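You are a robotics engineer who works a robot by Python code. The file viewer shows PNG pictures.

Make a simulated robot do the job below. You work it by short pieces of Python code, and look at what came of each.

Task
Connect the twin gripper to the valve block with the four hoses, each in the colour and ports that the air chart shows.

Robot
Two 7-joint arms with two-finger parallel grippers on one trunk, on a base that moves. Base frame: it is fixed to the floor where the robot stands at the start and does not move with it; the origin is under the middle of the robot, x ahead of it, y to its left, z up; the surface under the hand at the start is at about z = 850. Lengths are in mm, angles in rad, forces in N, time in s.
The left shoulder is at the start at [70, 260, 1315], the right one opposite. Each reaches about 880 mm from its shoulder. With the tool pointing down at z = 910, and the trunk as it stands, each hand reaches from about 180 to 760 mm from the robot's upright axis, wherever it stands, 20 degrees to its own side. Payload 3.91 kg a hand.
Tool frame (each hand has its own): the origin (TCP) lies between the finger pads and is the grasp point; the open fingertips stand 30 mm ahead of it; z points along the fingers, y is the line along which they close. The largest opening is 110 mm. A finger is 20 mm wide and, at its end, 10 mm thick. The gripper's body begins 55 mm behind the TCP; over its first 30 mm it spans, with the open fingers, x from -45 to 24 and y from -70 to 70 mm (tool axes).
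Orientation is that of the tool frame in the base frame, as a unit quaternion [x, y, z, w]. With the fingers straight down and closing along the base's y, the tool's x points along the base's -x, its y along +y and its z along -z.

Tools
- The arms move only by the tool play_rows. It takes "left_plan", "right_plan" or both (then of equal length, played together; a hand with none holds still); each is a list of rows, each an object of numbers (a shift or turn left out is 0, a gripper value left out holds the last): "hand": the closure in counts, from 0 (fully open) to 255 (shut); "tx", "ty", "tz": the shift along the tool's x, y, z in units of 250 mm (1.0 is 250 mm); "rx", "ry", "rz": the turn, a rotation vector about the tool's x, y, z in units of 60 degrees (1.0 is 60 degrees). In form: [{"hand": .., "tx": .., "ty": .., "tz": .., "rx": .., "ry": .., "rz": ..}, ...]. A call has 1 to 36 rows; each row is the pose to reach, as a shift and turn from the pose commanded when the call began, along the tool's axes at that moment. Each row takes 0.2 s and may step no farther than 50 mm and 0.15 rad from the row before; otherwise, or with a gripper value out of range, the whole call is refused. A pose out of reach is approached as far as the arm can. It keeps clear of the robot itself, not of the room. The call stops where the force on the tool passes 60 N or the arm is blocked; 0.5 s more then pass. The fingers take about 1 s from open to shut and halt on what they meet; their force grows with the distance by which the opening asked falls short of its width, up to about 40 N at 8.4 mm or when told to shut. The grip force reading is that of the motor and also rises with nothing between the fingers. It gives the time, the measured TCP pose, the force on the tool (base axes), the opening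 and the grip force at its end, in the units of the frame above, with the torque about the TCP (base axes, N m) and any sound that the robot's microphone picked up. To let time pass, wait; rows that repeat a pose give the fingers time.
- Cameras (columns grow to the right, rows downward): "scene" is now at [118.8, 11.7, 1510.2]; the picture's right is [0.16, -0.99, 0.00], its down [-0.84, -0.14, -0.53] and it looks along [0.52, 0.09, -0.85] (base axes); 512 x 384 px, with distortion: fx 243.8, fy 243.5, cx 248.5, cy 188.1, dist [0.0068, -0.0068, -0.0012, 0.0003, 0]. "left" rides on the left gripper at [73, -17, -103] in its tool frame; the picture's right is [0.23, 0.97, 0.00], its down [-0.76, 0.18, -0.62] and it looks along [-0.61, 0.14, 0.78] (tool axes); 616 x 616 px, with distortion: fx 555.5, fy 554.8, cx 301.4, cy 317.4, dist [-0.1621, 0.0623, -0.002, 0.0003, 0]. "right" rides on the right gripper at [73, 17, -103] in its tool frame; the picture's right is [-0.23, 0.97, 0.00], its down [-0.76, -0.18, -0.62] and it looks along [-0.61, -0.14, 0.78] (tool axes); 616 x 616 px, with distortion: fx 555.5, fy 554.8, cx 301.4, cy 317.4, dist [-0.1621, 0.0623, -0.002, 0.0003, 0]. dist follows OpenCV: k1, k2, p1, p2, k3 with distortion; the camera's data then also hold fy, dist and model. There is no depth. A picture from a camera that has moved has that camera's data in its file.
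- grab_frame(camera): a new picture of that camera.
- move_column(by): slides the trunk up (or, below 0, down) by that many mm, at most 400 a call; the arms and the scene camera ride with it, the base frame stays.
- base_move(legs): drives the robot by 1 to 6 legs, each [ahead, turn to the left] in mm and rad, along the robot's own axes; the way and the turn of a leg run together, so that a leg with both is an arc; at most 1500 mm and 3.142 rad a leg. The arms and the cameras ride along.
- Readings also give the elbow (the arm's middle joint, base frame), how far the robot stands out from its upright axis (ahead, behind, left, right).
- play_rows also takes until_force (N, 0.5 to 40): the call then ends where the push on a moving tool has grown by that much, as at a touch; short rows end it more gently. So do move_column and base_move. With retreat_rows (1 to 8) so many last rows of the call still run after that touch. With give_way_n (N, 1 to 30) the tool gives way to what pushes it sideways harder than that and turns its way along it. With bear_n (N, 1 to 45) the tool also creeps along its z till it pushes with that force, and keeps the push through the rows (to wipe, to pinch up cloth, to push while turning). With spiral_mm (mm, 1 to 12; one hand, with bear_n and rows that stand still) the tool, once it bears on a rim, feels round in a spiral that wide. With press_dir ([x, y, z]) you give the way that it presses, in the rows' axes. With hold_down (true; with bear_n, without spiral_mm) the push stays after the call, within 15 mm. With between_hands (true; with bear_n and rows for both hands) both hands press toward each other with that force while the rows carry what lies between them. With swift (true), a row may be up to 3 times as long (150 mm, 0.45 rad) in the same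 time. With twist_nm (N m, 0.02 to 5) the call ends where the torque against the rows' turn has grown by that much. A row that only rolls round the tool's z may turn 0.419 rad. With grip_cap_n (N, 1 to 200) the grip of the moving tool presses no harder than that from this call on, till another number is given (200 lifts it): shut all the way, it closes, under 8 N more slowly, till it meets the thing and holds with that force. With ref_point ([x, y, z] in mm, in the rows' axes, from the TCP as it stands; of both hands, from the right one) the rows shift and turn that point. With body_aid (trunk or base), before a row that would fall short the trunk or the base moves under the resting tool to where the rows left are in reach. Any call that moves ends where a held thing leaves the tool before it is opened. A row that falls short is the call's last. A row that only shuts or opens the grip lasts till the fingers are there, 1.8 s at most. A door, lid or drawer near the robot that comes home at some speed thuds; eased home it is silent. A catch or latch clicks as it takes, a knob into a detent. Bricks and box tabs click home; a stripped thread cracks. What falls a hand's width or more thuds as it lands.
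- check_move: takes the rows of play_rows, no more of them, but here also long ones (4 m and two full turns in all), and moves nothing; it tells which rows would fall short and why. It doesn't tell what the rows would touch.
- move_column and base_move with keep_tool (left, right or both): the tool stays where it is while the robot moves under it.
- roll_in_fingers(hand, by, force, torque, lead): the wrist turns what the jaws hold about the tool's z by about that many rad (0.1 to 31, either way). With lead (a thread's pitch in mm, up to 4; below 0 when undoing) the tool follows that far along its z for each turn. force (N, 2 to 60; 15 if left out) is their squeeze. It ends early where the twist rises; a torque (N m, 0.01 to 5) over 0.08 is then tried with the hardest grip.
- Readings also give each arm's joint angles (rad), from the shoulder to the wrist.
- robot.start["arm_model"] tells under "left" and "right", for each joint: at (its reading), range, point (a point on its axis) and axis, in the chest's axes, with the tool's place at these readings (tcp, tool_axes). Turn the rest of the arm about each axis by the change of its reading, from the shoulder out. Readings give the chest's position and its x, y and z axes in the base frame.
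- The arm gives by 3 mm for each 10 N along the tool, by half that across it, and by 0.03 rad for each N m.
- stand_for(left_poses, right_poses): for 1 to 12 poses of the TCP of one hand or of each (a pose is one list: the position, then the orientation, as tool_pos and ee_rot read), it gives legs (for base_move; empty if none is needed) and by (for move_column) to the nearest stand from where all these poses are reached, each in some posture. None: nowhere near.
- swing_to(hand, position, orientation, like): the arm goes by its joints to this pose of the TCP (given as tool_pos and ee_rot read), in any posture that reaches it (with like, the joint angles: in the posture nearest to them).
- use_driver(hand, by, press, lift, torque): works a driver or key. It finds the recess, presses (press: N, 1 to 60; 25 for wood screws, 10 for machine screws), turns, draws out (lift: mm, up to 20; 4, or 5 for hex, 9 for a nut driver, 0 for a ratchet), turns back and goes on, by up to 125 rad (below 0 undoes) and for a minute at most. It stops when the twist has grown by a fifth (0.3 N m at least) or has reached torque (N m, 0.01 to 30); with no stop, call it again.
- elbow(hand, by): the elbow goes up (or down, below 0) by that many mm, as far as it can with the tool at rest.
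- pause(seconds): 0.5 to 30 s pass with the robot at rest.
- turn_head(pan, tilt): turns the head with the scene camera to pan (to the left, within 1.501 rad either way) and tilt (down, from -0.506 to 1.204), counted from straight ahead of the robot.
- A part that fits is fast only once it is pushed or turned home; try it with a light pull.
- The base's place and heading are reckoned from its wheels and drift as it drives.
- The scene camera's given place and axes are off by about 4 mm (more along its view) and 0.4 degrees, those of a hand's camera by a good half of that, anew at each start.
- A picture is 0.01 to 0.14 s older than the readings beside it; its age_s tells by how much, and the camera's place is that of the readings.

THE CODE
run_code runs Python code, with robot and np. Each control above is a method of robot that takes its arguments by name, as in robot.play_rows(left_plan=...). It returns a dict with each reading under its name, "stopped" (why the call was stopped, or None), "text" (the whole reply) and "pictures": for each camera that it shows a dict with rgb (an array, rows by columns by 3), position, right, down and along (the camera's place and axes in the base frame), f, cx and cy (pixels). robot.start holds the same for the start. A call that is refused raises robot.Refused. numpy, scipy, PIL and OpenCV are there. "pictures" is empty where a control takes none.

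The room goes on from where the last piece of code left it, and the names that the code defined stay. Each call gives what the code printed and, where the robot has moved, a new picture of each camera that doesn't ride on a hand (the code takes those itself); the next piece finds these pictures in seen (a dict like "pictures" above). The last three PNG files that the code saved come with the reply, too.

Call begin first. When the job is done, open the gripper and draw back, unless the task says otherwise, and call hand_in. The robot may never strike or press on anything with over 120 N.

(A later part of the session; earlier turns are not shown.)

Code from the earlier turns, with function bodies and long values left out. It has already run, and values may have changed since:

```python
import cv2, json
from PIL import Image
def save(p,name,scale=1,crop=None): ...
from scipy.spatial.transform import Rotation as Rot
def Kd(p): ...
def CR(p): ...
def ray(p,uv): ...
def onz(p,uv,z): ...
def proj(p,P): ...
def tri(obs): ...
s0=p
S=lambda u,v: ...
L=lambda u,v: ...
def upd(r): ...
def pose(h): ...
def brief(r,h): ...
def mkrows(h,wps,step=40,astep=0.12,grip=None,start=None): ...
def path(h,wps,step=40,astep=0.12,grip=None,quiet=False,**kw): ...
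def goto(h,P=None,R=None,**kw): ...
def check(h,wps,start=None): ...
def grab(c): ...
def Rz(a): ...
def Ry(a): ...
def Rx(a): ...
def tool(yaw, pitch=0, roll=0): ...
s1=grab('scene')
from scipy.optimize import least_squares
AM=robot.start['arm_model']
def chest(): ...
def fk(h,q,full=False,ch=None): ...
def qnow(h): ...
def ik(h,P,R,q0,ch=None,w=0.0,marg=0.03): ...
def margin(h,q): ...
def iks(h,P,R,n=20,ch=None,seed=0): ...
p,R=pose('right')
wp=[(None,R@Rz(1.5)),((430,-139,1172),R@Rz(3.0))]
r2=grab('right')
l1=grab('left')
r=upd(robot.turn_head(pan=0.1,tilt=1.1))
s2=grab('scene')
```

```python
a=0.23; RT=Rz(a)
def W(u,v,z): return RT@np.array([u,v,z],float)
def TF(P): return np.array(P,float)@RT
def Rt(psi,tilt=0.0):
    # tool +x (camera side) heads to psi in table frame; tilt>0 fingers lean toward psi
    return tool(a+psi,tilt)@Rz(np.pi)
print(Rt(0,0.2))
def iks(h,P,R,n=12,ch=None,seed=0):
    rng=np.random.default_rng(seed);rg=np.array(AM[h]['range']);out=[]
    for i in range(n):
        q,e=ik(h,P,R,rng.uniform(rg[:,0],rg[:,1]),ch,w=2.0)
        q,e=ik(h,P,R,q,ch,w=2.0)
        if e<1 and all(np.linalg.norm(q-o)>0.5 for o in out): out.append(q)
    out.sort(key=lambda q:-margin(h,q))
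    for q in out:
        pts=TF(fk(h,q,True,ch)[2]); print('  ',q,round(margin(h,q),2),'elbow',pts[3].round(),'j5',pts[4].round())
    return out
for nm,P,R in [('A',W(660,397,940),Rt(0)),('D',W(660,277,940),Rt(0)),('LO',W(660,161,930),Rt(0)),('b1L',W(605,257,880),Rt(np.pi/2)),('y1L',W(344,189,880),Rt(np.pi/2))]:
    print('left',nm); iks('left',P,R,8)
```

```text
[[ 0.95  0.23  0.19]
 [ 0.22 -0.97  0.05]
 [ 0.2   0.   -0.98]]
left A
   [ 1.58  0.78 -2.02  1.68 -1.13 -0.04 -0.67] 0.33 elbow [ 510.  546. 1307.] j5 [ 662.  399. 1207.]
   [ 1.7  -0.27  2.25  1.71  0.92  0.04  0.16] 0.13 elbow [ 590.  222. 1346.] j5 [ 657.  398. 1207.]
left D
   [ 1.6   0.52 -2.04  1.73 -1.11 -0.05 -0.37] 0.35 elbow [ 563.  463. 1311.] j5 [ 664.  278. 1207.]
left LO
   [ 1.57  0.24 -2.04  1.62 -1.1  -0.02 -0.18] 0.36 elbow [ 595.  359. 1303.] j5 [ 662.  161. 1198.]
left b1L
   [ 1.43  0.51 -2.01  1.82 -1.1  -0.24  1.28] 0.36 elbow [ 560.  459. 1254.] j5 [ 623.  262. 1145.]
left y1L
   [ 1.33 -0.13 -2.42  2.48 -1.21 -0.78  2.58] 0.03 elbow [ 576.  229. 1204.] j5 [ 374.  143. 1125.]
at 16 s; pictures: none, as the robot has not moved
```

```python
for nm,P,R in [('US',W(660,1,930),Rt(0)),('LO',W(660,161,930),Rt(0)),('b1R',W(614,-330,880),Rt(-np.pi/2)),('y1R',W(335,-398,880),Rt(-np.pi/2)),('y2R',W(814,-274,880),Rt(-np.pi/2))]:
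    print('right',nm); iks('right',P,R,8)
for n,uv in [('b1L',(478,449)),('b2L',(546,495)),('b1R',(965,481)),('b2R',(1058,526)),('y2R',(896,343)),('chartFR',(470,622)),('chartBR',(501,491)),('wall',(400,266)),('wall2',(1000,315))]:
    print(n,TF(onz(s2,S(*uv),855)))
print('chart top',*tri([(s0,S(348,363)),(s2,S(444,407))]),TF(tri([(s0,S(348,363)),(s2,S(444,407))])[0]))
```

```text
right US
   [ 1.56  0.02 -2.03  1.45 -1.11  0.04 -0.13] 0.35 elbow [ 595. -200. 1299.] j5 [ 657.    2. 1197.]
right LO
right b1R
   [ 1.39  0.85 -1.92  1.72 -1.1  -0.19  0.84] 0.37 elbow [ 479. -487. 1256.] j5 [ 625. -340. 1146.]
   [ 1.56 -0.26  2.24  1.75  0.9  -0.12  1.68] 0.14 elbow [ 589. -149. 1293.] j5 [ 623. -329. 1147.]
right y1R
   [ 0.52  1.48 -1.39  2.36 -0.93 -0.64  0.65] 0.15 elbow [ 251. -594. 1262.] j5 [ 363. -435. 1132.]
   [ 1.38  0.32  2.36  2.36  1.14 -0.64  0.52] 0.15 elbow [ 557. -362. 1229.] j5 [ 358. -438. 1132.]
right y2R
   [ 0.93  0.17  0.04  0.58 -0.97 -1.49 -0.78] 0.5 elbow [ 534. -288. 1119.] j5 [ 760. -329. 1077.]
   [ 1.38  0.18 -2.17  0.46 -1.07  0.45  0.46] 0.39 elbow [ 583. -264. 1226.] j5 [ 799. -243. 1140.]
b1L [605.71 254.53 855.  ]
b2L [552.08 162.85 855.  ]
b1R [ 615.3  -329.04  855.  ]
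b2R [ 566.42 -425.35  855.  ]
y2R [ 816.67 -270.56  855.  ]
chartFR [397.29 221.31 855.  ]
chartBR [552.36 216.38 855.  ]
wall [893.22 426.15 855.  ]
wall2 [ 878.36 -417.81  855.  ]
chart top [ 465.44  336.2  1069.76] [[-0.6, 0.1], [0.6, -0.1]] [ 529.82  221.24 1069.76]
at 16 s; pictures: none, as the robot has not moved
```

```python
Pt=W(580,420,1250)
qs,e=ik('left',Pt,Rt(np.pi),np.array([2.1,0.7,-2.2,1.8,-1.1,0.5,2.5]),w=2.0); print(qs,e)
q0=qnow('left')
for t in np.linspace(0,1,9):
    P,R,pts=fk('left',q0+(qs-q0)*t,True); print(TF(P).round(),TF(pts[3]).round(),TF(pts[5]).round())
```

```text
[ 2.59  0.84 -2.35  2.06 -1.34  0.57  2.61] 0.01892153751460187
[ 671.  407. 1252.] [ 444.  506. 1544.] [ 671.  406. 1442.]
[ 603.  548. 1298.] [ 325.  575. 1557.] [ 581.  549. 1486.]
[ 529.  619. 1269.] [ 231.  629. 1506.] [ 492.  646. 1453.]
[ 501.  613. 1201.] [ 195.  665. 1420.] [ 456.  680. 1373.]
[ 520.  550. 1147.] [ 222.  679. 1344.] [ 483.  654. 1303.]
[ 554.  467. 1134.] [ 293.  673. 1313.] [ 541.  586. 1282.]
[ 576.  402. 1153.] [ 367.  650. 1345.] [ 586.  506. 1311.]
[ 585.  384. 1189.] [ 405.  613. 1428.] [ 600.  445. 1369.]
[ 580.  420. 1250.] [ 383.  566. 1534.] [ 580.  420. 1440.]
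at 16 s; pictures: none, as the robot has not moved
```

```python
def quat(R): return Rot.from_matrix(R).as_quat().tolist()
try:
    r=upd(robot.swing_to(hand='left',position=Pt.tolist(),orientation=quat(Rt(np.pi)),like=qs.tolist())); brief(r,'left'); print(r['text'])
except robot.Refused as e: print(e)
l2=grab('left'); save(l2,'l.png',1.5)
```

```text
[22.4] left stop=None pos=[468.6, 540.5, 1250.0] F=[0.0, 0.3, 0.4] T=[0.02, 0.0, -0.04] gap=109.8 gf=0.1 q=[2.541, 0.864, -2.262, 2.054, -1.405, 0.565, 2.604]
clock: 22.4
left_tool_pos: [468.6, 540.5, 1250.0]
left_ee_rot: [-0.115, 0.993, -0.002, -0.002]
left_force: [0.0, 0.3, 0.4]
left_ft_torque: [0.02, 0.0, -0.04]
left_finger_gap: 109.8
left_gripper_force: 0.1
left_joint angles: [2.541, 0.864, -2.262, 2.054, -1.405, 0.565, 2.604]
left_elbow: [247.6, 647.4, 1523.9]
right_tool_pos: [582.4, 32.5, 1174.6]
right_ee_rot: [0.966, 0.258, 0.001, 0.0]
right_force: [0.1, -0.2, 0.6]
right_ft_torque: [0.01, 0.0, 0.03]
right_finger_gap: 109.9
right_gripper_force: 0.1
right_joint angles: [2.201, 0.346, -1.984, 2.154, -1.094, 0.394, -0.091]
right_elbow: [579.0, -197.0, 1523.1]
trunk travel left (down, up): [-825.0, 115.0]
robot x, y, heading: [135.3, 69.4, 0.227]
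stands out: [528.0, 284.0, 613.0, 433.0]
chest position: [135.1, 74.4, 1316.1]
chest axes: [[0.9753, 0.2208, -0.0001], [-0.2208, 0.9753, -0.0002], [0.0, 0.0002, 1.0]]
head pan, tilt: [0.099, 1.1]
at 22 s; pictures: scene, l.png
```

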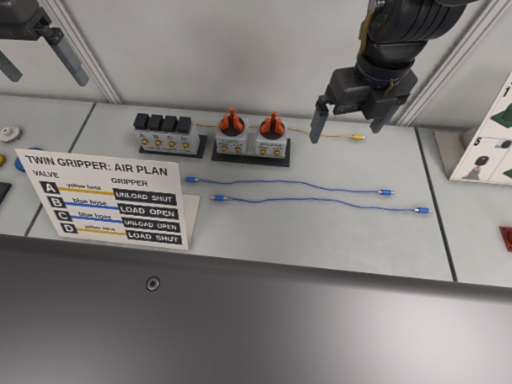

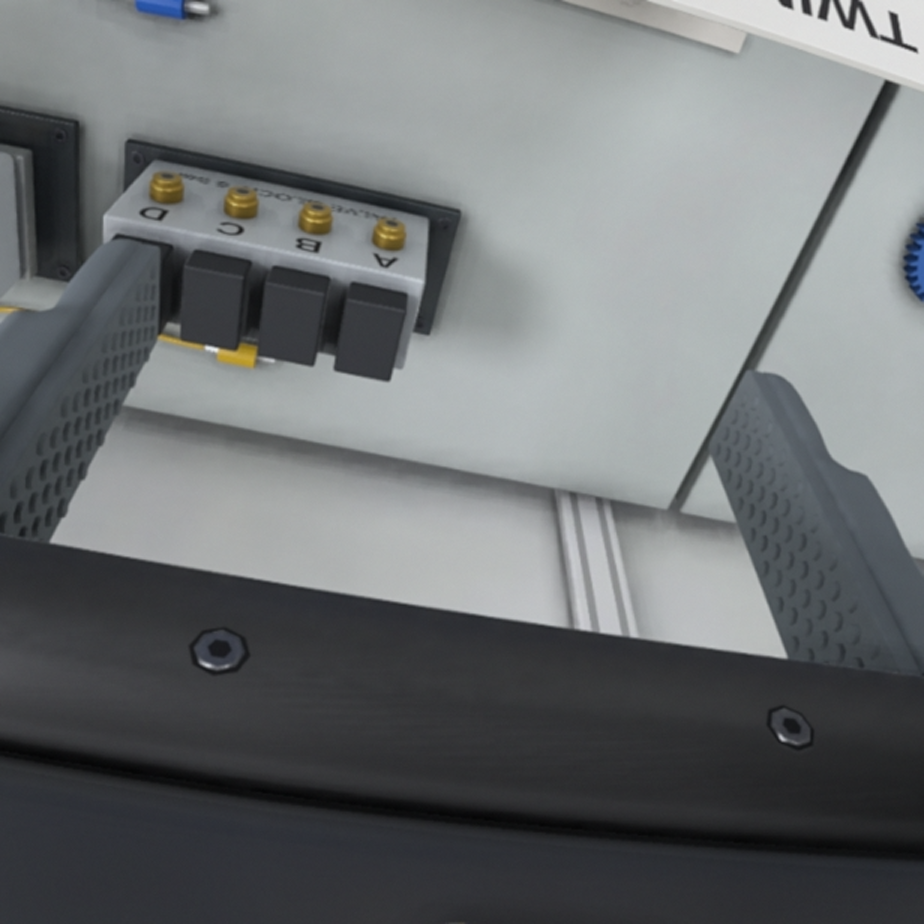

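```python
def shot(h,name=None,scale=1.5):
    p=grab(h); p=dict(p); p['tool']=pose(h); p['hand']=h
    if name: save(p,name,scale)
    return p
def brief(r,h):
    P=TF(r[h+'_tool_pos']); F=TF(r[h+'_force']); T=TF(r[h+'_ft_torque'])
    print(f"[{r.get('clock')}] {h} stop={r['stopped']} uvz={P.round(1)} F={F.round(1)} T={T.round(2)} gap={r[h+'_finger_gap']} gf={r[h+'_gripper_force']} q={np.round(r[h+'_joint angles'],2)}")
goto('right',W(580,-300,1150),Rt(-np.pi/2))
VL=[]
path('left',[(W(650,345,1180),None),(W(660,345,1030),None)])
VL.append(shot('left','l1.png'))
path('left',[(W(660,345,1060),None),(W(680,345,1060),Rt(np.pi/2))])
VL.append(shot('left','l2.png'))
path('left',[(W(680,337,1060),Rt(0)),(W(655,337,1010),Rt(0))])
VL.append(shot('left','l3.png'))
```

```text
[26.8] right stop=None uvz=[ 579.9 -300.2 1148.8] F=[-0.4 -0.1  0.1] T=[0.   0.   0.01] gap=109.9 gf=0.1 q=[ 2.24  0.84 -2.17  2.17 -1.26  0.31  1.24]
[28.9] left stop=None uvz=[ 662.5  347.2 1028.4] F=[0.5 0.4 0.6] T=[-0.03  0.03  0.03] gap=109.8 gf=0.1 q=[ 1.86  0.68 -2.14  1.84 -1.14  0.12  2.7 ]
  OFF 3.7 0
clock: 28.9
left_tool_pos: [565.9, 489.1, 1028.4]
left_ee_rot: [-0.115, 0.993, 0.0, 0.001]
left_force: [0.4, 0.5, 0.6]
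left_ft_torque: [-0.04, 0.02, 0.03]
left_finger_gap: 109.8
left_gripper_force: 0.1
left_joint angles: [1.864, 0.675, -2.143, 1.838, -1.14, 0.119, 2.702]
left_elbow: [394.4, 620.1, 1389.9]
right_tool_pos: [633.5, -159.7, 1149.1]
right_ee_rot: [0.784, -0.62, -0.003, 0.001]
right_for
[32.3] left stop=None uvz=[ 678.7  344.  1062.9] F=[-0.6  0.   0.7] T=[-0.02 -0.01  0.01] gap=109.8 gf=0.2 q=[ 1.95  0.63 -2.19  1.78 -1.13  0.22  1.11]
  OFF 3.3 0.002
clock: 32.3
left_tool_pos: [582.4, 489.7, 1062.9]
left_ee_rot: [0.621, 0.784, 0.0, -0.001]
left_force: [-0.6, -0.1, 0.7]
left_ft_torque: [-0.02, -0.01, 0.01]
left_finger_gap: 109.8
left_gripper_force: 0.2
left_joint angles: [1.953, 0.632, -2.192, 1.785, -1.131, 0.222, 1.114]
left_elbow: [398.0, 607.4, 1417.7]
right_tool_pos: [633.3, -160.4, 1149.0]
right_ee_rot: [0.784, -0.62, -0.003, 0.001]
right
[36.0] left stop=None uvz=[ 656.9  337.7 1009.3] F=[-0.8 -0.   0.1] T=[ 0.03 -0.04 -0.03] gap=109.8 gf=0.0 q=[ 1.84  0.65 -2.18  1.84 -1.09  0.09 -0.41]
at 36 s; pictures: scene, l1.png, l2.png, l3.png
```

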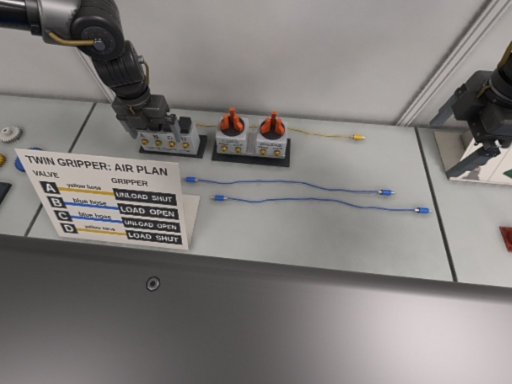

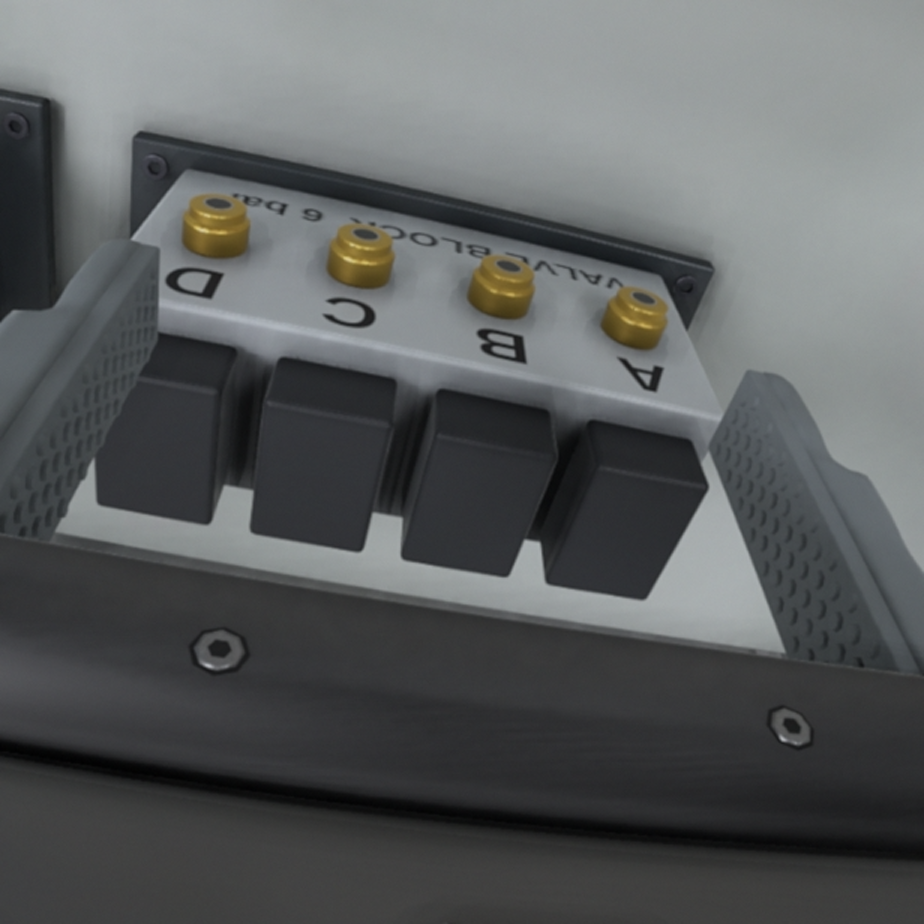

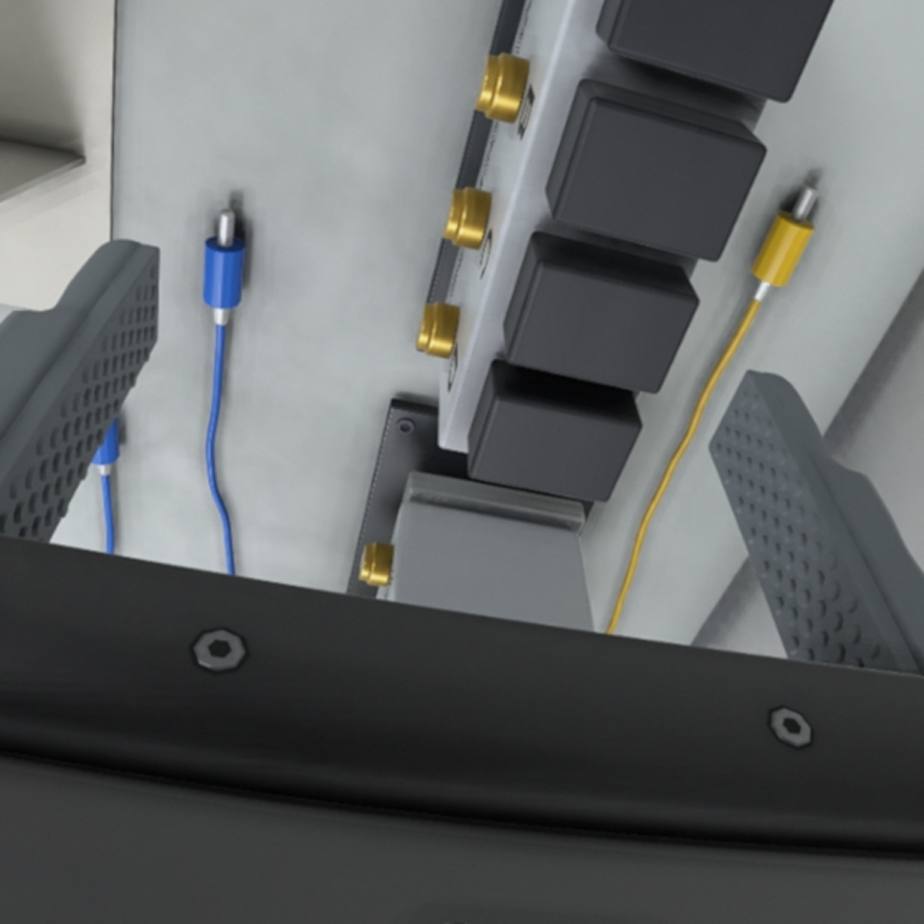

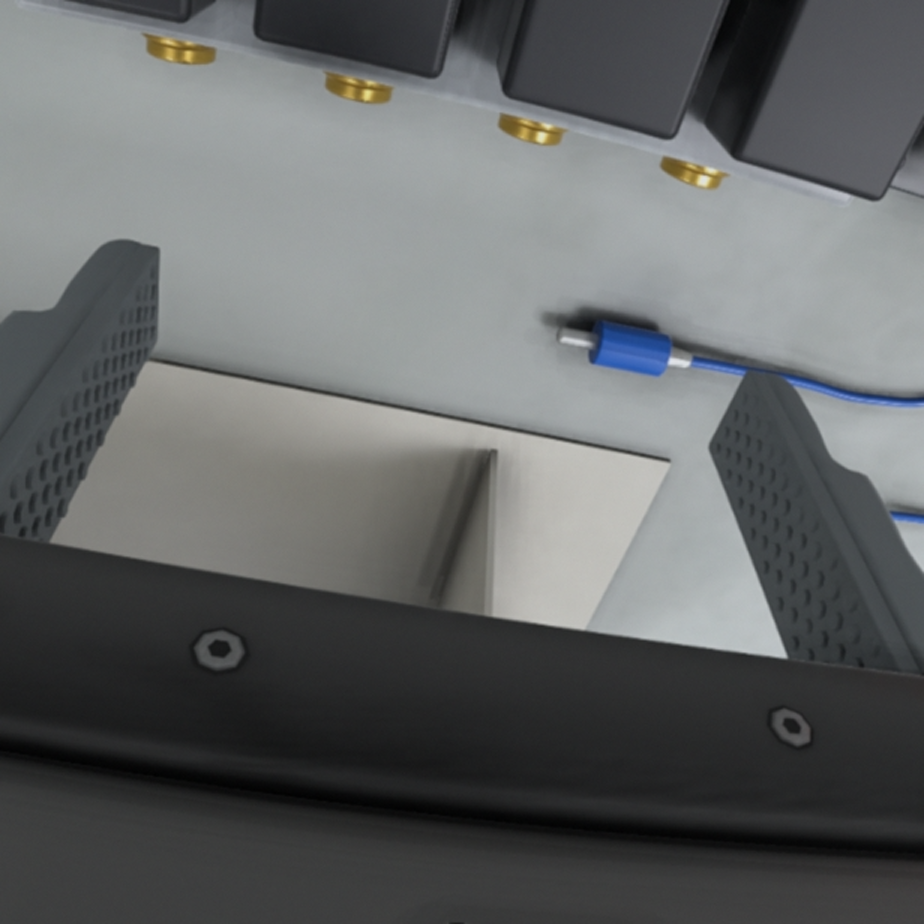

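```python
def path(h,wps,step=40,astep=0.12,grip=None,quiet=False,**kw):
    rows=mkrows(h,wps,step,astep,grip)
    assert len(rows)<=36,len(rows)
    r=upd(robot.play_rows(**{h+'_plan':rows},**kw))
    if not quiet or r['stopped']: brief(r,h)
    P=[w[0] for w in wps if w[0] is not None]; Rr=[w[1] for w in wps if w[1] is not None]
    p,R=pose(h)
    e=np.linalg.norm(p-P[-1]) if P else 0; ea=np.linalg.norm(Rot.from_matrix(R.T@Rr[-1]).as_rotvec()) if Rr else 0
    if (e>5 or ea>0.02) and not kw.get('until_force'): print('  OFF',round(e,1),round(ea,3))
    extra(r)
    return r
def extra(r):
    for ln in r['text'].split('\n'):
        if not ln.startswith(('clock','left_','right_','trunk travel','robot x','stands out','chest','head pan')): print('   >>',ln)
path('left',[(W(660,320,1040),Rt(0)),(W(660,320,1040),Rt(np.pi/2)),(W(655,310,1000),Rt(np.pi-0.5))])
VL.append(shot('left','l1.png'))
path('left',[(W(660,200,1040),Rt(np.pi-0.2)),(W(640,135,1000),Rt(np.pi-0.1)),(W(630,135,965),Rt(np.pi-0.1))])
VL.append(shot('left','l2.png'))
check('left',[(W(620,50,965),Rt(np.pi-0.3))])
path('left',[(W(620,60,980),Rt(np.pi-0.3))])
VL.append(shot('left','l3.png'))
```

```text
[42.1] left stop=None uvz=[ 655.2  308.5 1000.3] F=[0.2 0.1 0.1] T=[-0.01 -0.05  0.  ] gap=109.8 gf=0.1 q=[ 1.68  0.64 -1.94  1.83 -1.25  0.01  2.26]
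   >> left joints allow a turn about the tool's z of: [5.411, -0.698]
[43.8] left stop=None uvz=[627.5 134.5 964.9] F=[-0.1  0.2  0. ] T=[-0.04  0.01 -0.01] gap=109.8 gf=0.0 q=[ 1.61  0.22 -1.94  1.76 -1.21 -0.03  3.02]
   >> left joints allow a turn about the tool's z of: [6.109, 0.0]
2 every row is in reach
[45.5] left stop=None uvz=[621.5  59.9 979.8] F=[-0.2  0.  -0.6] T=[ 0.06  0.03 -0.06] gap=109.8 gf=0.0 q=[ 1.62  0.03 -1.9   1.66 -1.24  0.02  2.89]
   >> left joints allow a turn about the tool's z of: [6.109, -0.175]
at 45 s; pictures: scene, l1.png, l2.png, l3.png
```

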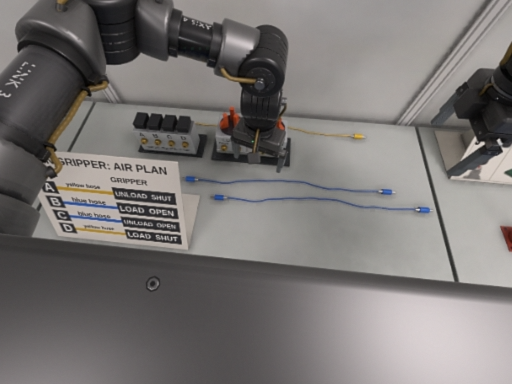

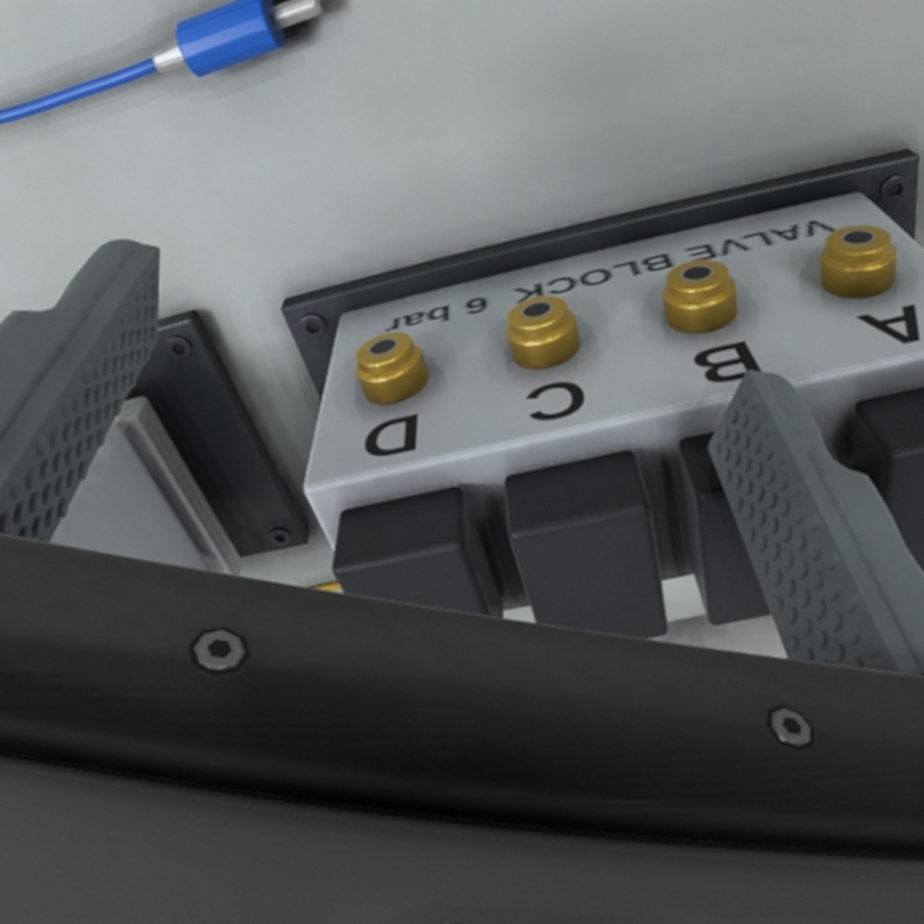

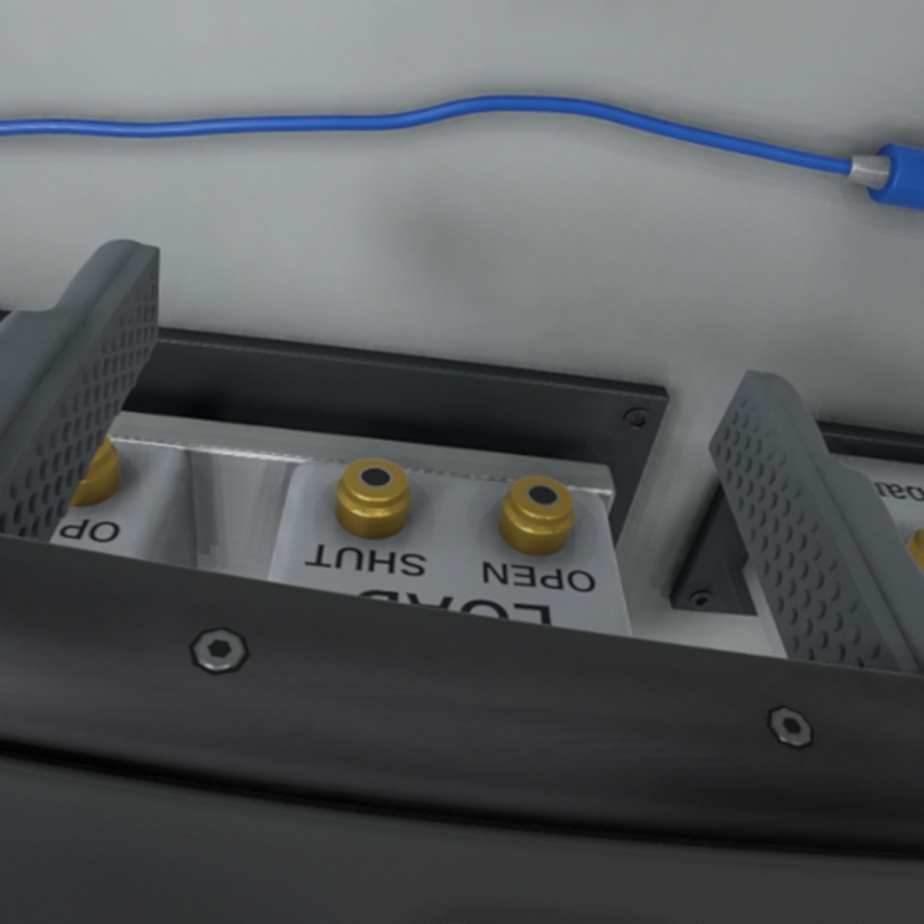

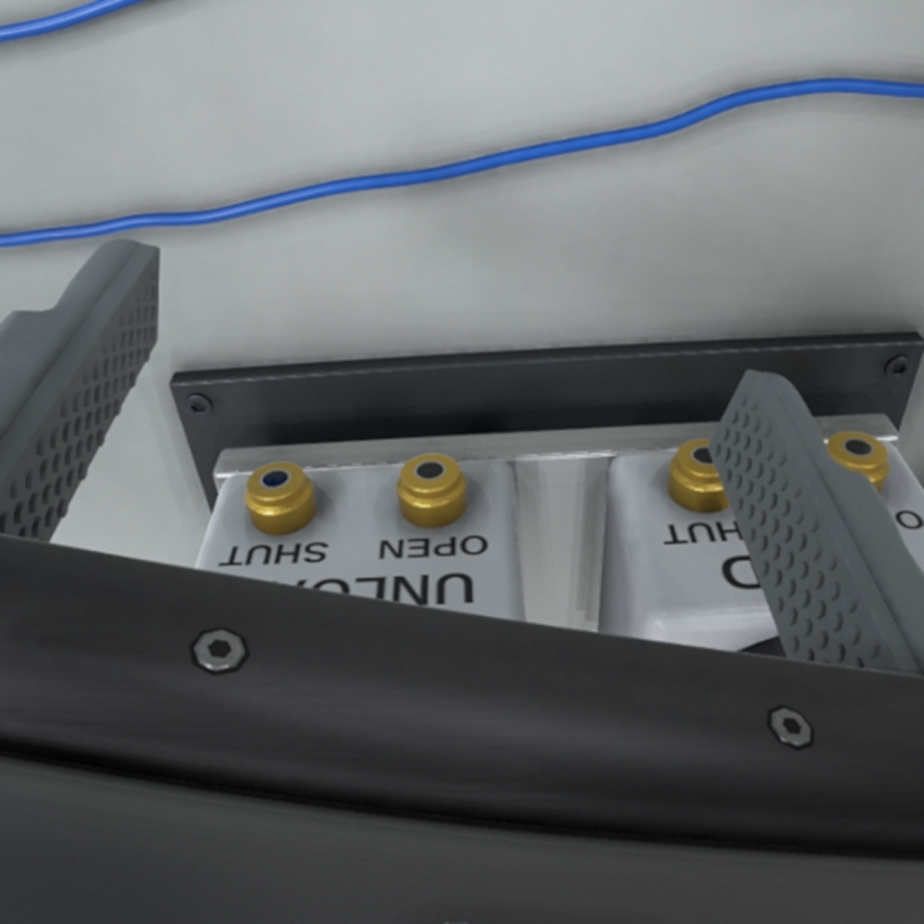

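```python
path('left',[(W(660,90,1080),Rt(np.pi-0.25))])
VL.append(shot('left','l1.png'))
path('left',[(W(700,215,1060),Rt(np.pi/2))])
VL.append(shot('left','l2.png'))
path('left',[(W(700,215,1080),Rt(0)),(W(690,215,1060),Rt(-np.pi/2))])
VL.append(shot('left','l3.png'))
```

```text
[47.2] left stop=None uvz=[ 658.8   90.7 1079.6] F=[ 0.7  0.4 -0.1] T=[-0.04 -0.06  0.03] gap=109.8 gf=0.1 q=[ 1.84  0.11 -1.88  1.66 -1.27  0.24  2.87]
   >> left joints allow a turn about the tool's z of: [6.109, -0.175]
[50.1] left stop=None uvz=[ 699.9  216.4 1059.3] F=[ 0.7 -0.3 -0.1] T=[ 0.    0.01 -0.01] gap=109.8 gf=0.0 q=[ 1.93  0.32 -2.18  1.68 -1.05  0.29  1.33]
   >> left joints allow a turn about the tool's z of: [4.363, -1.745]
[56.2] left stop=None uvz=[ 691.2  214.9 1061.5] F=[-0.1  0.1  0.6] T=[0.   0.01 0.02] gap=109.8 gf=0.1 q=[ 1.96  0.3  -2.23  1.72 -0.99  0.3  -1.76]
   >> left joints allow a turn about the tool's z of: [1.222, -4.887]
at 56 s; pictures: scene, l1.png, l2.png, l3.png
```

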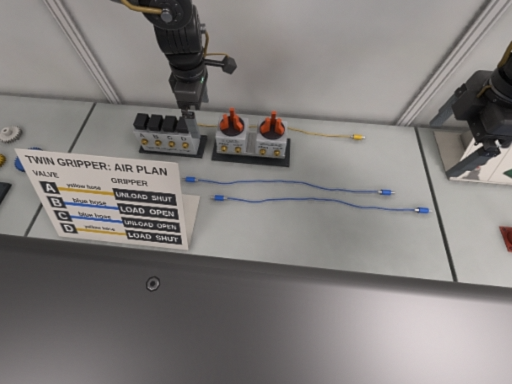

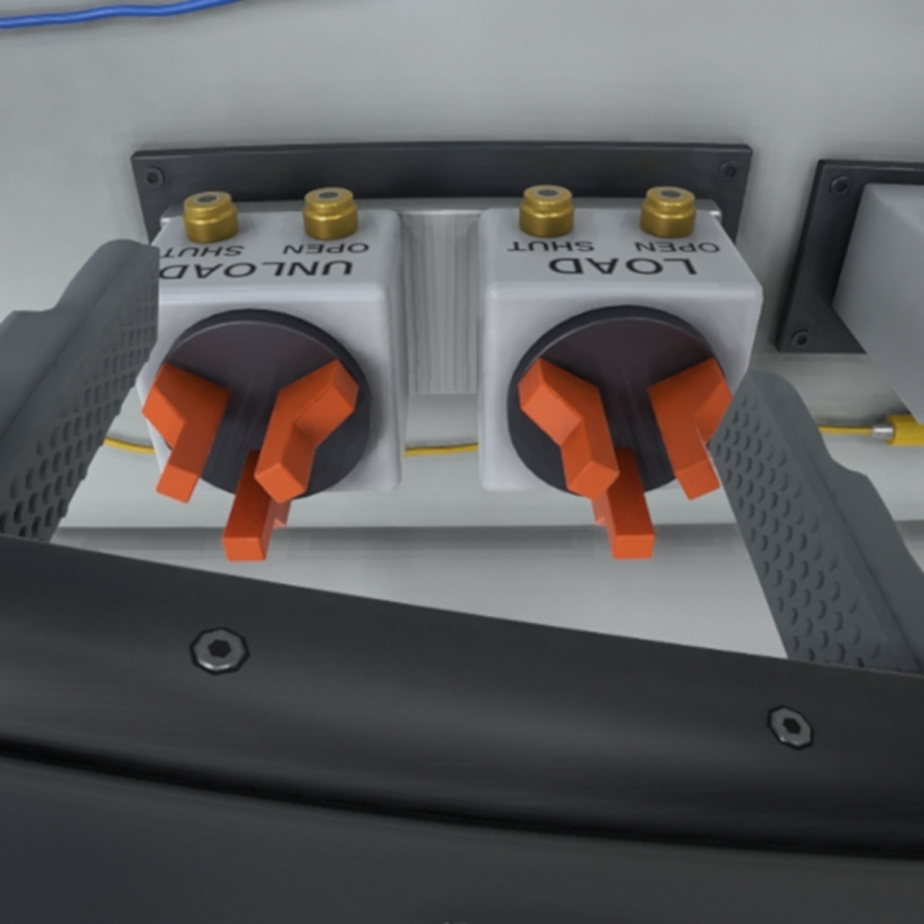

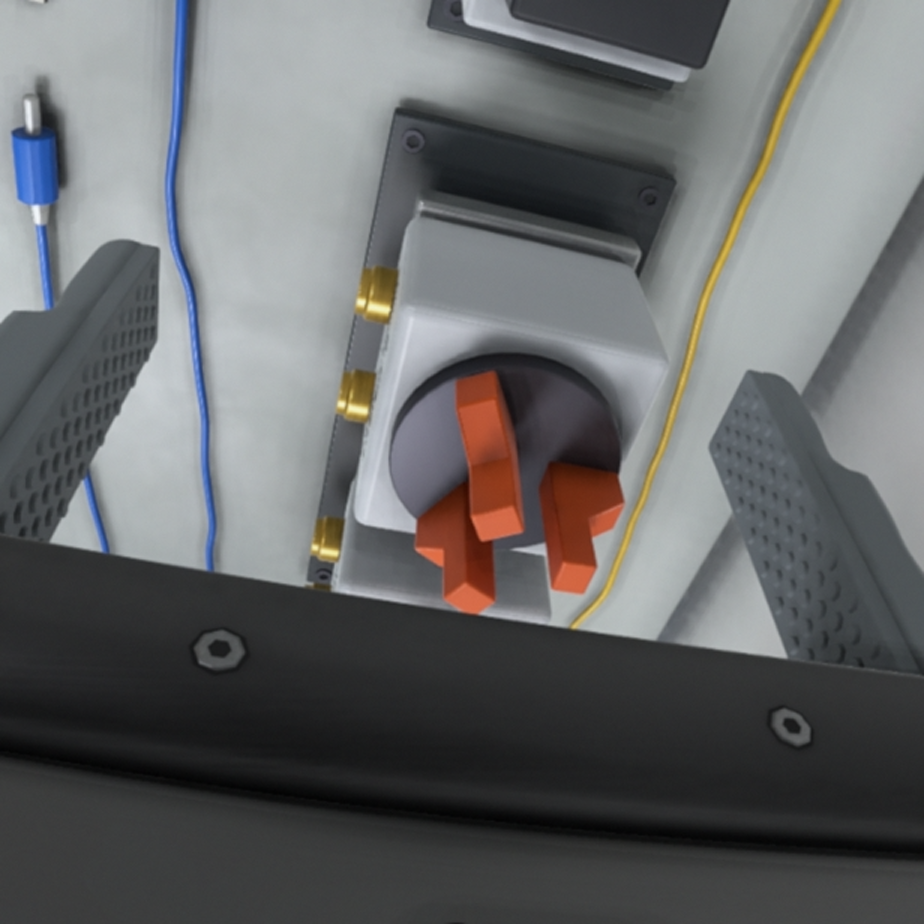

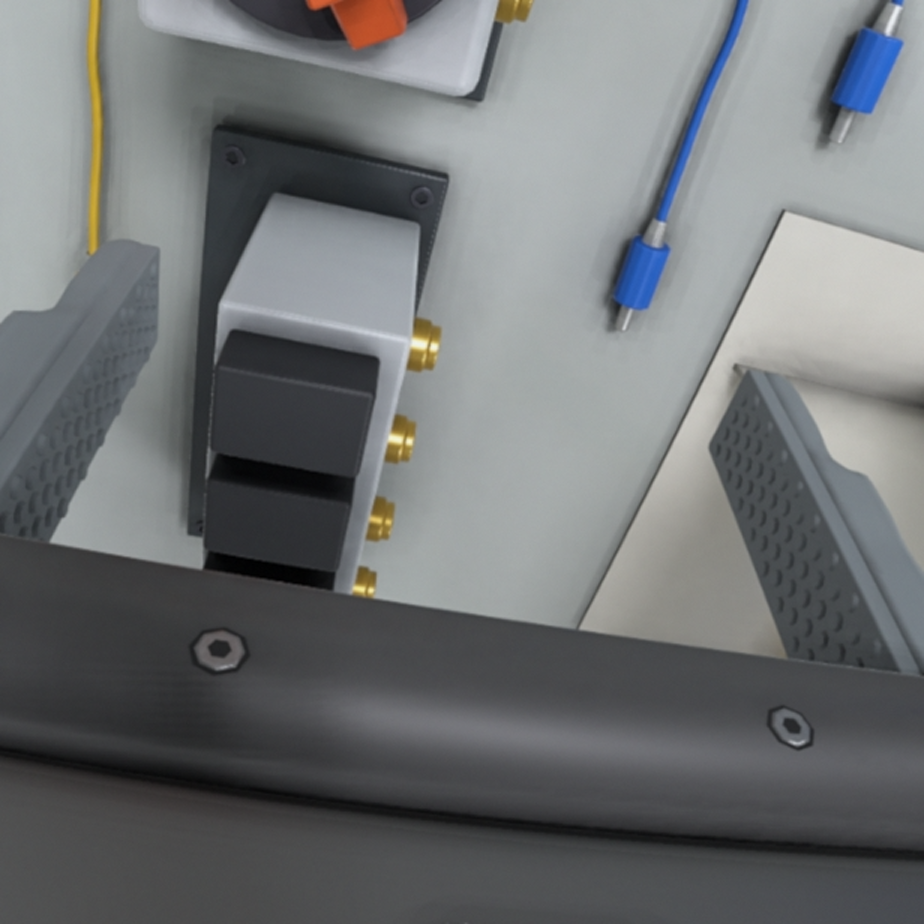

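```python
def darkc(p,uv,rad=(13,10)):
    im=p['rgb'].astype(float); u,v=uv
    big=cv2.resize(im[max(0,int(v)-20):int(v)+21,max(0,int(u)-20):int(u)+21],None,fx=4,fy=4,interpolation=cv2.INTER_CUBIC)
    ox,oy=max(0,int(u)-20),max(0,int(v)-20)
    g=big[...,0]; cx=int((u-ox+.5)*4); cy=int((v-oy+.5)*4)
    lo=g[cy-4:cy+5,cx-4:cx+5].mean(); hi=np.percentile(g[max(0,cy-40):cy+40,max(0,cx-50):cx+50],70)
    m=(g<lo+(hi-lo)*0.45).astype(np.uint8)
    n,lab,st,ce=cv2.connectedComponentsWithStats(m,connectivity=4); k=lab[cy,cx]
    c=np.array([(ce[k][0]+.5)/4-.5+ox,(ce[k][1]+.5)/4-.5+oy])
    if k==0 or np.linalg.norm(c-np.array(uv))>2.5: print('  darkc fail',uv,c); return np.array(uv),None
    return c,st[k][2:4]/4
OBS=[
 dict(D=(218,204),C=(366,235),B=(508,266),A=(645,298),vFR=(155,167),vFL=(686,285),gFL=(16,125)),
 dict(gFL=(405,427),b1t=(227,210)),
 dict(cBR=(670,461),b1t=(558,336)),
 dict(D=(383,347),C=(537,310),B=(696,273),A=(858,237),vFR=(313,324),vFL=(892,187),gFL=(179,346),gBL=(280,536)),
 dict(LS=(375,477),LO=(542,495),gFL=(637,418),vBR=(701,599)),
 dict(US=(275,478),UO=(430,470),LO=(857,446),gFR=(199,404),gFL=(897,367)),
 dict(US=(207,199),UO=(329,195),LS=(547,192),LO=(671,194),gFR=(153,177),gFL=(730,170),vFR=(840,185),vBR=(802,338)),
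 dict(gFL=(413,141),gBL=(649,196),gFR=(323,576),b2t=(31,95)),
 dict(vBR=(235,157),vFR=(421,196),cBR=(785,210),b1t=(622,329),b2t=(836,140)),
 dict(vFR=(138,159),vFL=(443,217),gFL=(60,135),gBL=(64,272),D=(166,177),C=(242,193),B=(317,208),A=(390,224))]
PN=['A','B','C','D','LO','LS','UO','US']
pics=VL+[l2]
ob=[]
for i,(p,o) in enumerate(zip(pics,OBS)):
    for n,uv in o.items():
        uv=np.array(L(*uv))
        if n in PN and i<9:
            uv,sz=darkc(p,uv)
        ob.append((i,n,uv))
def corr(p,x):
    q=dict(p); R=CR(p); q['position']=np.array(p['position'])+R@x[:3]; R2=R@Rot.from_rotvec(x[3:6]).as_matrix()
    q['right'],q['down'],q['along']=R2.T; return q
def bundle(pics,ob,fixed={},psig=0.5,asig=0.001):
    names=sorted({n for _,n,_ in ob if n not in fixed})
    X0=np.array([tri([(pics[i],uv) for i,m,uv in ob if m==n])[0] for n in names]).reshape(-1,3)
    N=len(pics)
    def f(x,ret=False):
        cp=[corr(corr(p,x[:6]),x[6+6*i:12+6*i]) for i,p in enumerate(pics)]
        X=dict(zip(names,x[6+6*N:].reshape(-1,3))); X.update(fixed)
        res=[(proj(cp[i],X[n])-uv)/(0.4 if n in PN else (1.5 if n in('b1t','b2t') else 0.7)) for i,n,uv in ob]
        if ret: return X,res
        d=x[6:6+6*N].reshape(-1,6)
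        return np.r_[np.concatenate(res),x[:3]/2.5,x[3:6]/0.004,(d[:,:3]/psig).ravel(),(d[:,3:]/asig).ravel()]
    sc=np.r_[np.tile([1,1,1,.003,.003,.003],N+1),np.ones(X0.size)]
    s=least_squares(f,np.r_[np.zeros(6+6*N),X0.ravel()],x_scale=sc,loss='soft_l1',f_scale=2)
    X,res=f(s.x,True)
    cov=np.linalg.inv(s.jac.T@s.jac); sd=np.sqrt(np.diag(cov))
    print('handeye',s.x[:3],s.x[3:6]*1000,'sd',sd[:3],sd[3:6]*1000,'rms',np.sqrt(np.mean(np.square(res))))
    print('per view',(s.x[6:6+6*N].reshape(-1,6)*[1,1,1,1000,1000,1000]).round(1))
    for k,n in enumerate(names): print(n,TF(X[n]).round(1),sd[6+6*N+3*k:9+6*N+3*k].round(1))
    return s.x[:6],X
HE={}
HE['left'],XL=bundle(pics,ob)
```

```text
handeye [-0.77 -3.54 -2.57] [-4.27 -0.93  1.77] sd [0.78 2.05 2.47] [2.22 2.19 1.8 ] rms 0.6857429539585271
per view [[-0.3 -0.5 -0.2  0.8 -0.1 -0.1]
 [ 0.   0.2 -0.  -0.3  0.  -0. ]
 [-0.2  0.3  0.  -0.5 -0.2  0.1]
 [ 0.2  0.1  0.   0.1  0.1  0.2]
 [ 0.2  0.2 -0.1 -0.3  0.3  0.1]
 [ 0.1 -0.  -0.5  0.1  0.2 -0.1]
 [-0.4 -0.1  0.7 -0.  -0.8  0.1]
 [ 0.3 -0.1 -0.1  0.   0.4  0. ]
 [-0.3 -0.3  0.1  0.3 -0.4 -0.2]
 [ 0.3  0.1  0.1 -0.5  0.4  0.1]]
A [682.3 408.2 907.7] [0.7 0.7 3.4]
B [682.5 366.7 906.4] [0.8 0.5 3.5]
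C [682.3 324.7 906.3] [1.1 0.4 3.9]
D [680.8 283.1 908.6] [1.4 0.5 4.2]
LO [680.6 165.1 906.5] [0.6 0.6 3.3]
LS [680.1 123.1 906.6] [0.7 0.5 3.3]
UO [679.   49.1 907.1] [0.8 0.5 3.3]
US [678.5   7.3 907.5] [0.9 0.6 3.4]
b1t [601.4 287.4 852.4] [0.8 0.7 3.5]
b2t [548.8 190.8 852.3] [1.3 0.9 4.1]
cBR [552.8 223.2 845.5] [0.8 0.6 3.5]
gBL [779.9 202.5 856.5] [1.1 0.6 3.6]
gFL [689.6 201.8 853.7] [0.4 0.4 3.2]
gFR [687.1 -29.6 854.1] [0.9 0.8 3.4]
vBR [766.3 248.7 854.7] [0.6 0.8 3.4]
vFL [696.  440.5 854.6] [1.  1.2 4. ]
vFR [695.4 249.8 853.3] [0.4 0.4 3.2]
at 56 s; pictures: none, as the robot has not moved
```

```python
def cshot(h,name=None,scale=1.5):
    p=corr(shot(h),HE[h]) if h in HE else shot(h)
    if name: save(p,name,scale)
    return p
def toolpt(p,uv,axis,val):
    P,R=p['tool']; o,v=ray(p,uv); o=R.T@(o-P); v=R.T@v
    return o+v*(val-o[axis])/v[axis]
for nm,pp in [('raw',VL[0]),('cor',corr(VL[0],HE['left']))]:
    print(nm,[toolpt(pp,L(*uv),1,y) for uv,y in [((159,248),-54.9),((157,343),-54.9),((751,371),54.9),((710,446),54.9)]])
path('left',[(W(680,215,1080),Rt(0)),(W(645,261,1040),Rt(np.pi/2))],grip=165)
path('left',[(W(635,261,940),Rt(np.pi/2))],step=25)
s3=grab('scene')
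def overlay(p,pts,name,scale=3,crop=None,col=(255,0,0),im=None):
    if im is None: im=cv2.resize(p['rgb'],None,fx=scale,fy=scale,interpolation=cv2.INTER_CUBIC)
    for P in pts:
        u,v=(proj(p,P)+.5)*scale-.5
        if abs(u)<1e4 and abs(v)<1e4: cv2.circle(im,(int(round(u)),int(round(v))),2,col,-1)
    out=im
    if crop is not None: x0,y0,x1,y1=[int(c*scale) for c in crop]; out=im[y0:y1,x0:x1]
    if name: Image.fromarray(out).save(name)
    return im
P,R=pose('left')
pts=[P+R@np.array([r*np.cos(t),r*np.sin(t),-190]) for r in (50,70) for t in np.linspace(0,2*np.pi,40)]
overlay(s3,pts,'s.png',5,(60,0,300,220))
g0=cshot('left','l.png')
```

```text
raw [array([  2.53, -54.9 ,  36.17]), array([-17.73, -54.9 ,  36.7 ]), array([ 6.84, 54.9 , 27.96]), array([-11.65,  54.9 ,  28.9 ])]
cor [array([  9.19, -54.9 ,  29.98]), array([-10.08, -54.9 ,  30.27]), array([ 8.71, 54.9 , 30.87]), array([-10.26,  54.9 ,  31.81])]
[62.3] left stop=None uvz=[ 644.9  261.4 1038.4] F=[-0.6 -0.5  0.3] T=[-0.02 -0.04  0.02] gap=38.5 gf=0.1 q=[ 1.78  0.54 -1.97  1.91 -1.24  0.08  1.36]
   >> left joints allow a turn about the tool's z of: [4.363, -1.571]
[63.8] left stop=None uvz=[632.1 262.3 939.9] F=[0.  0.2 0.8] T=[-0.01 -0.01 -0.01] gap=38.5 gf=0.1 q=[ 1.58  0.51 -2.04  1.83 -1.12 -0.1   1.29]
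   >> left joints allow a turn about the tool's z of: [4.363, -1.745]
at 64 s; pictures: scene, s.png, l.png
```

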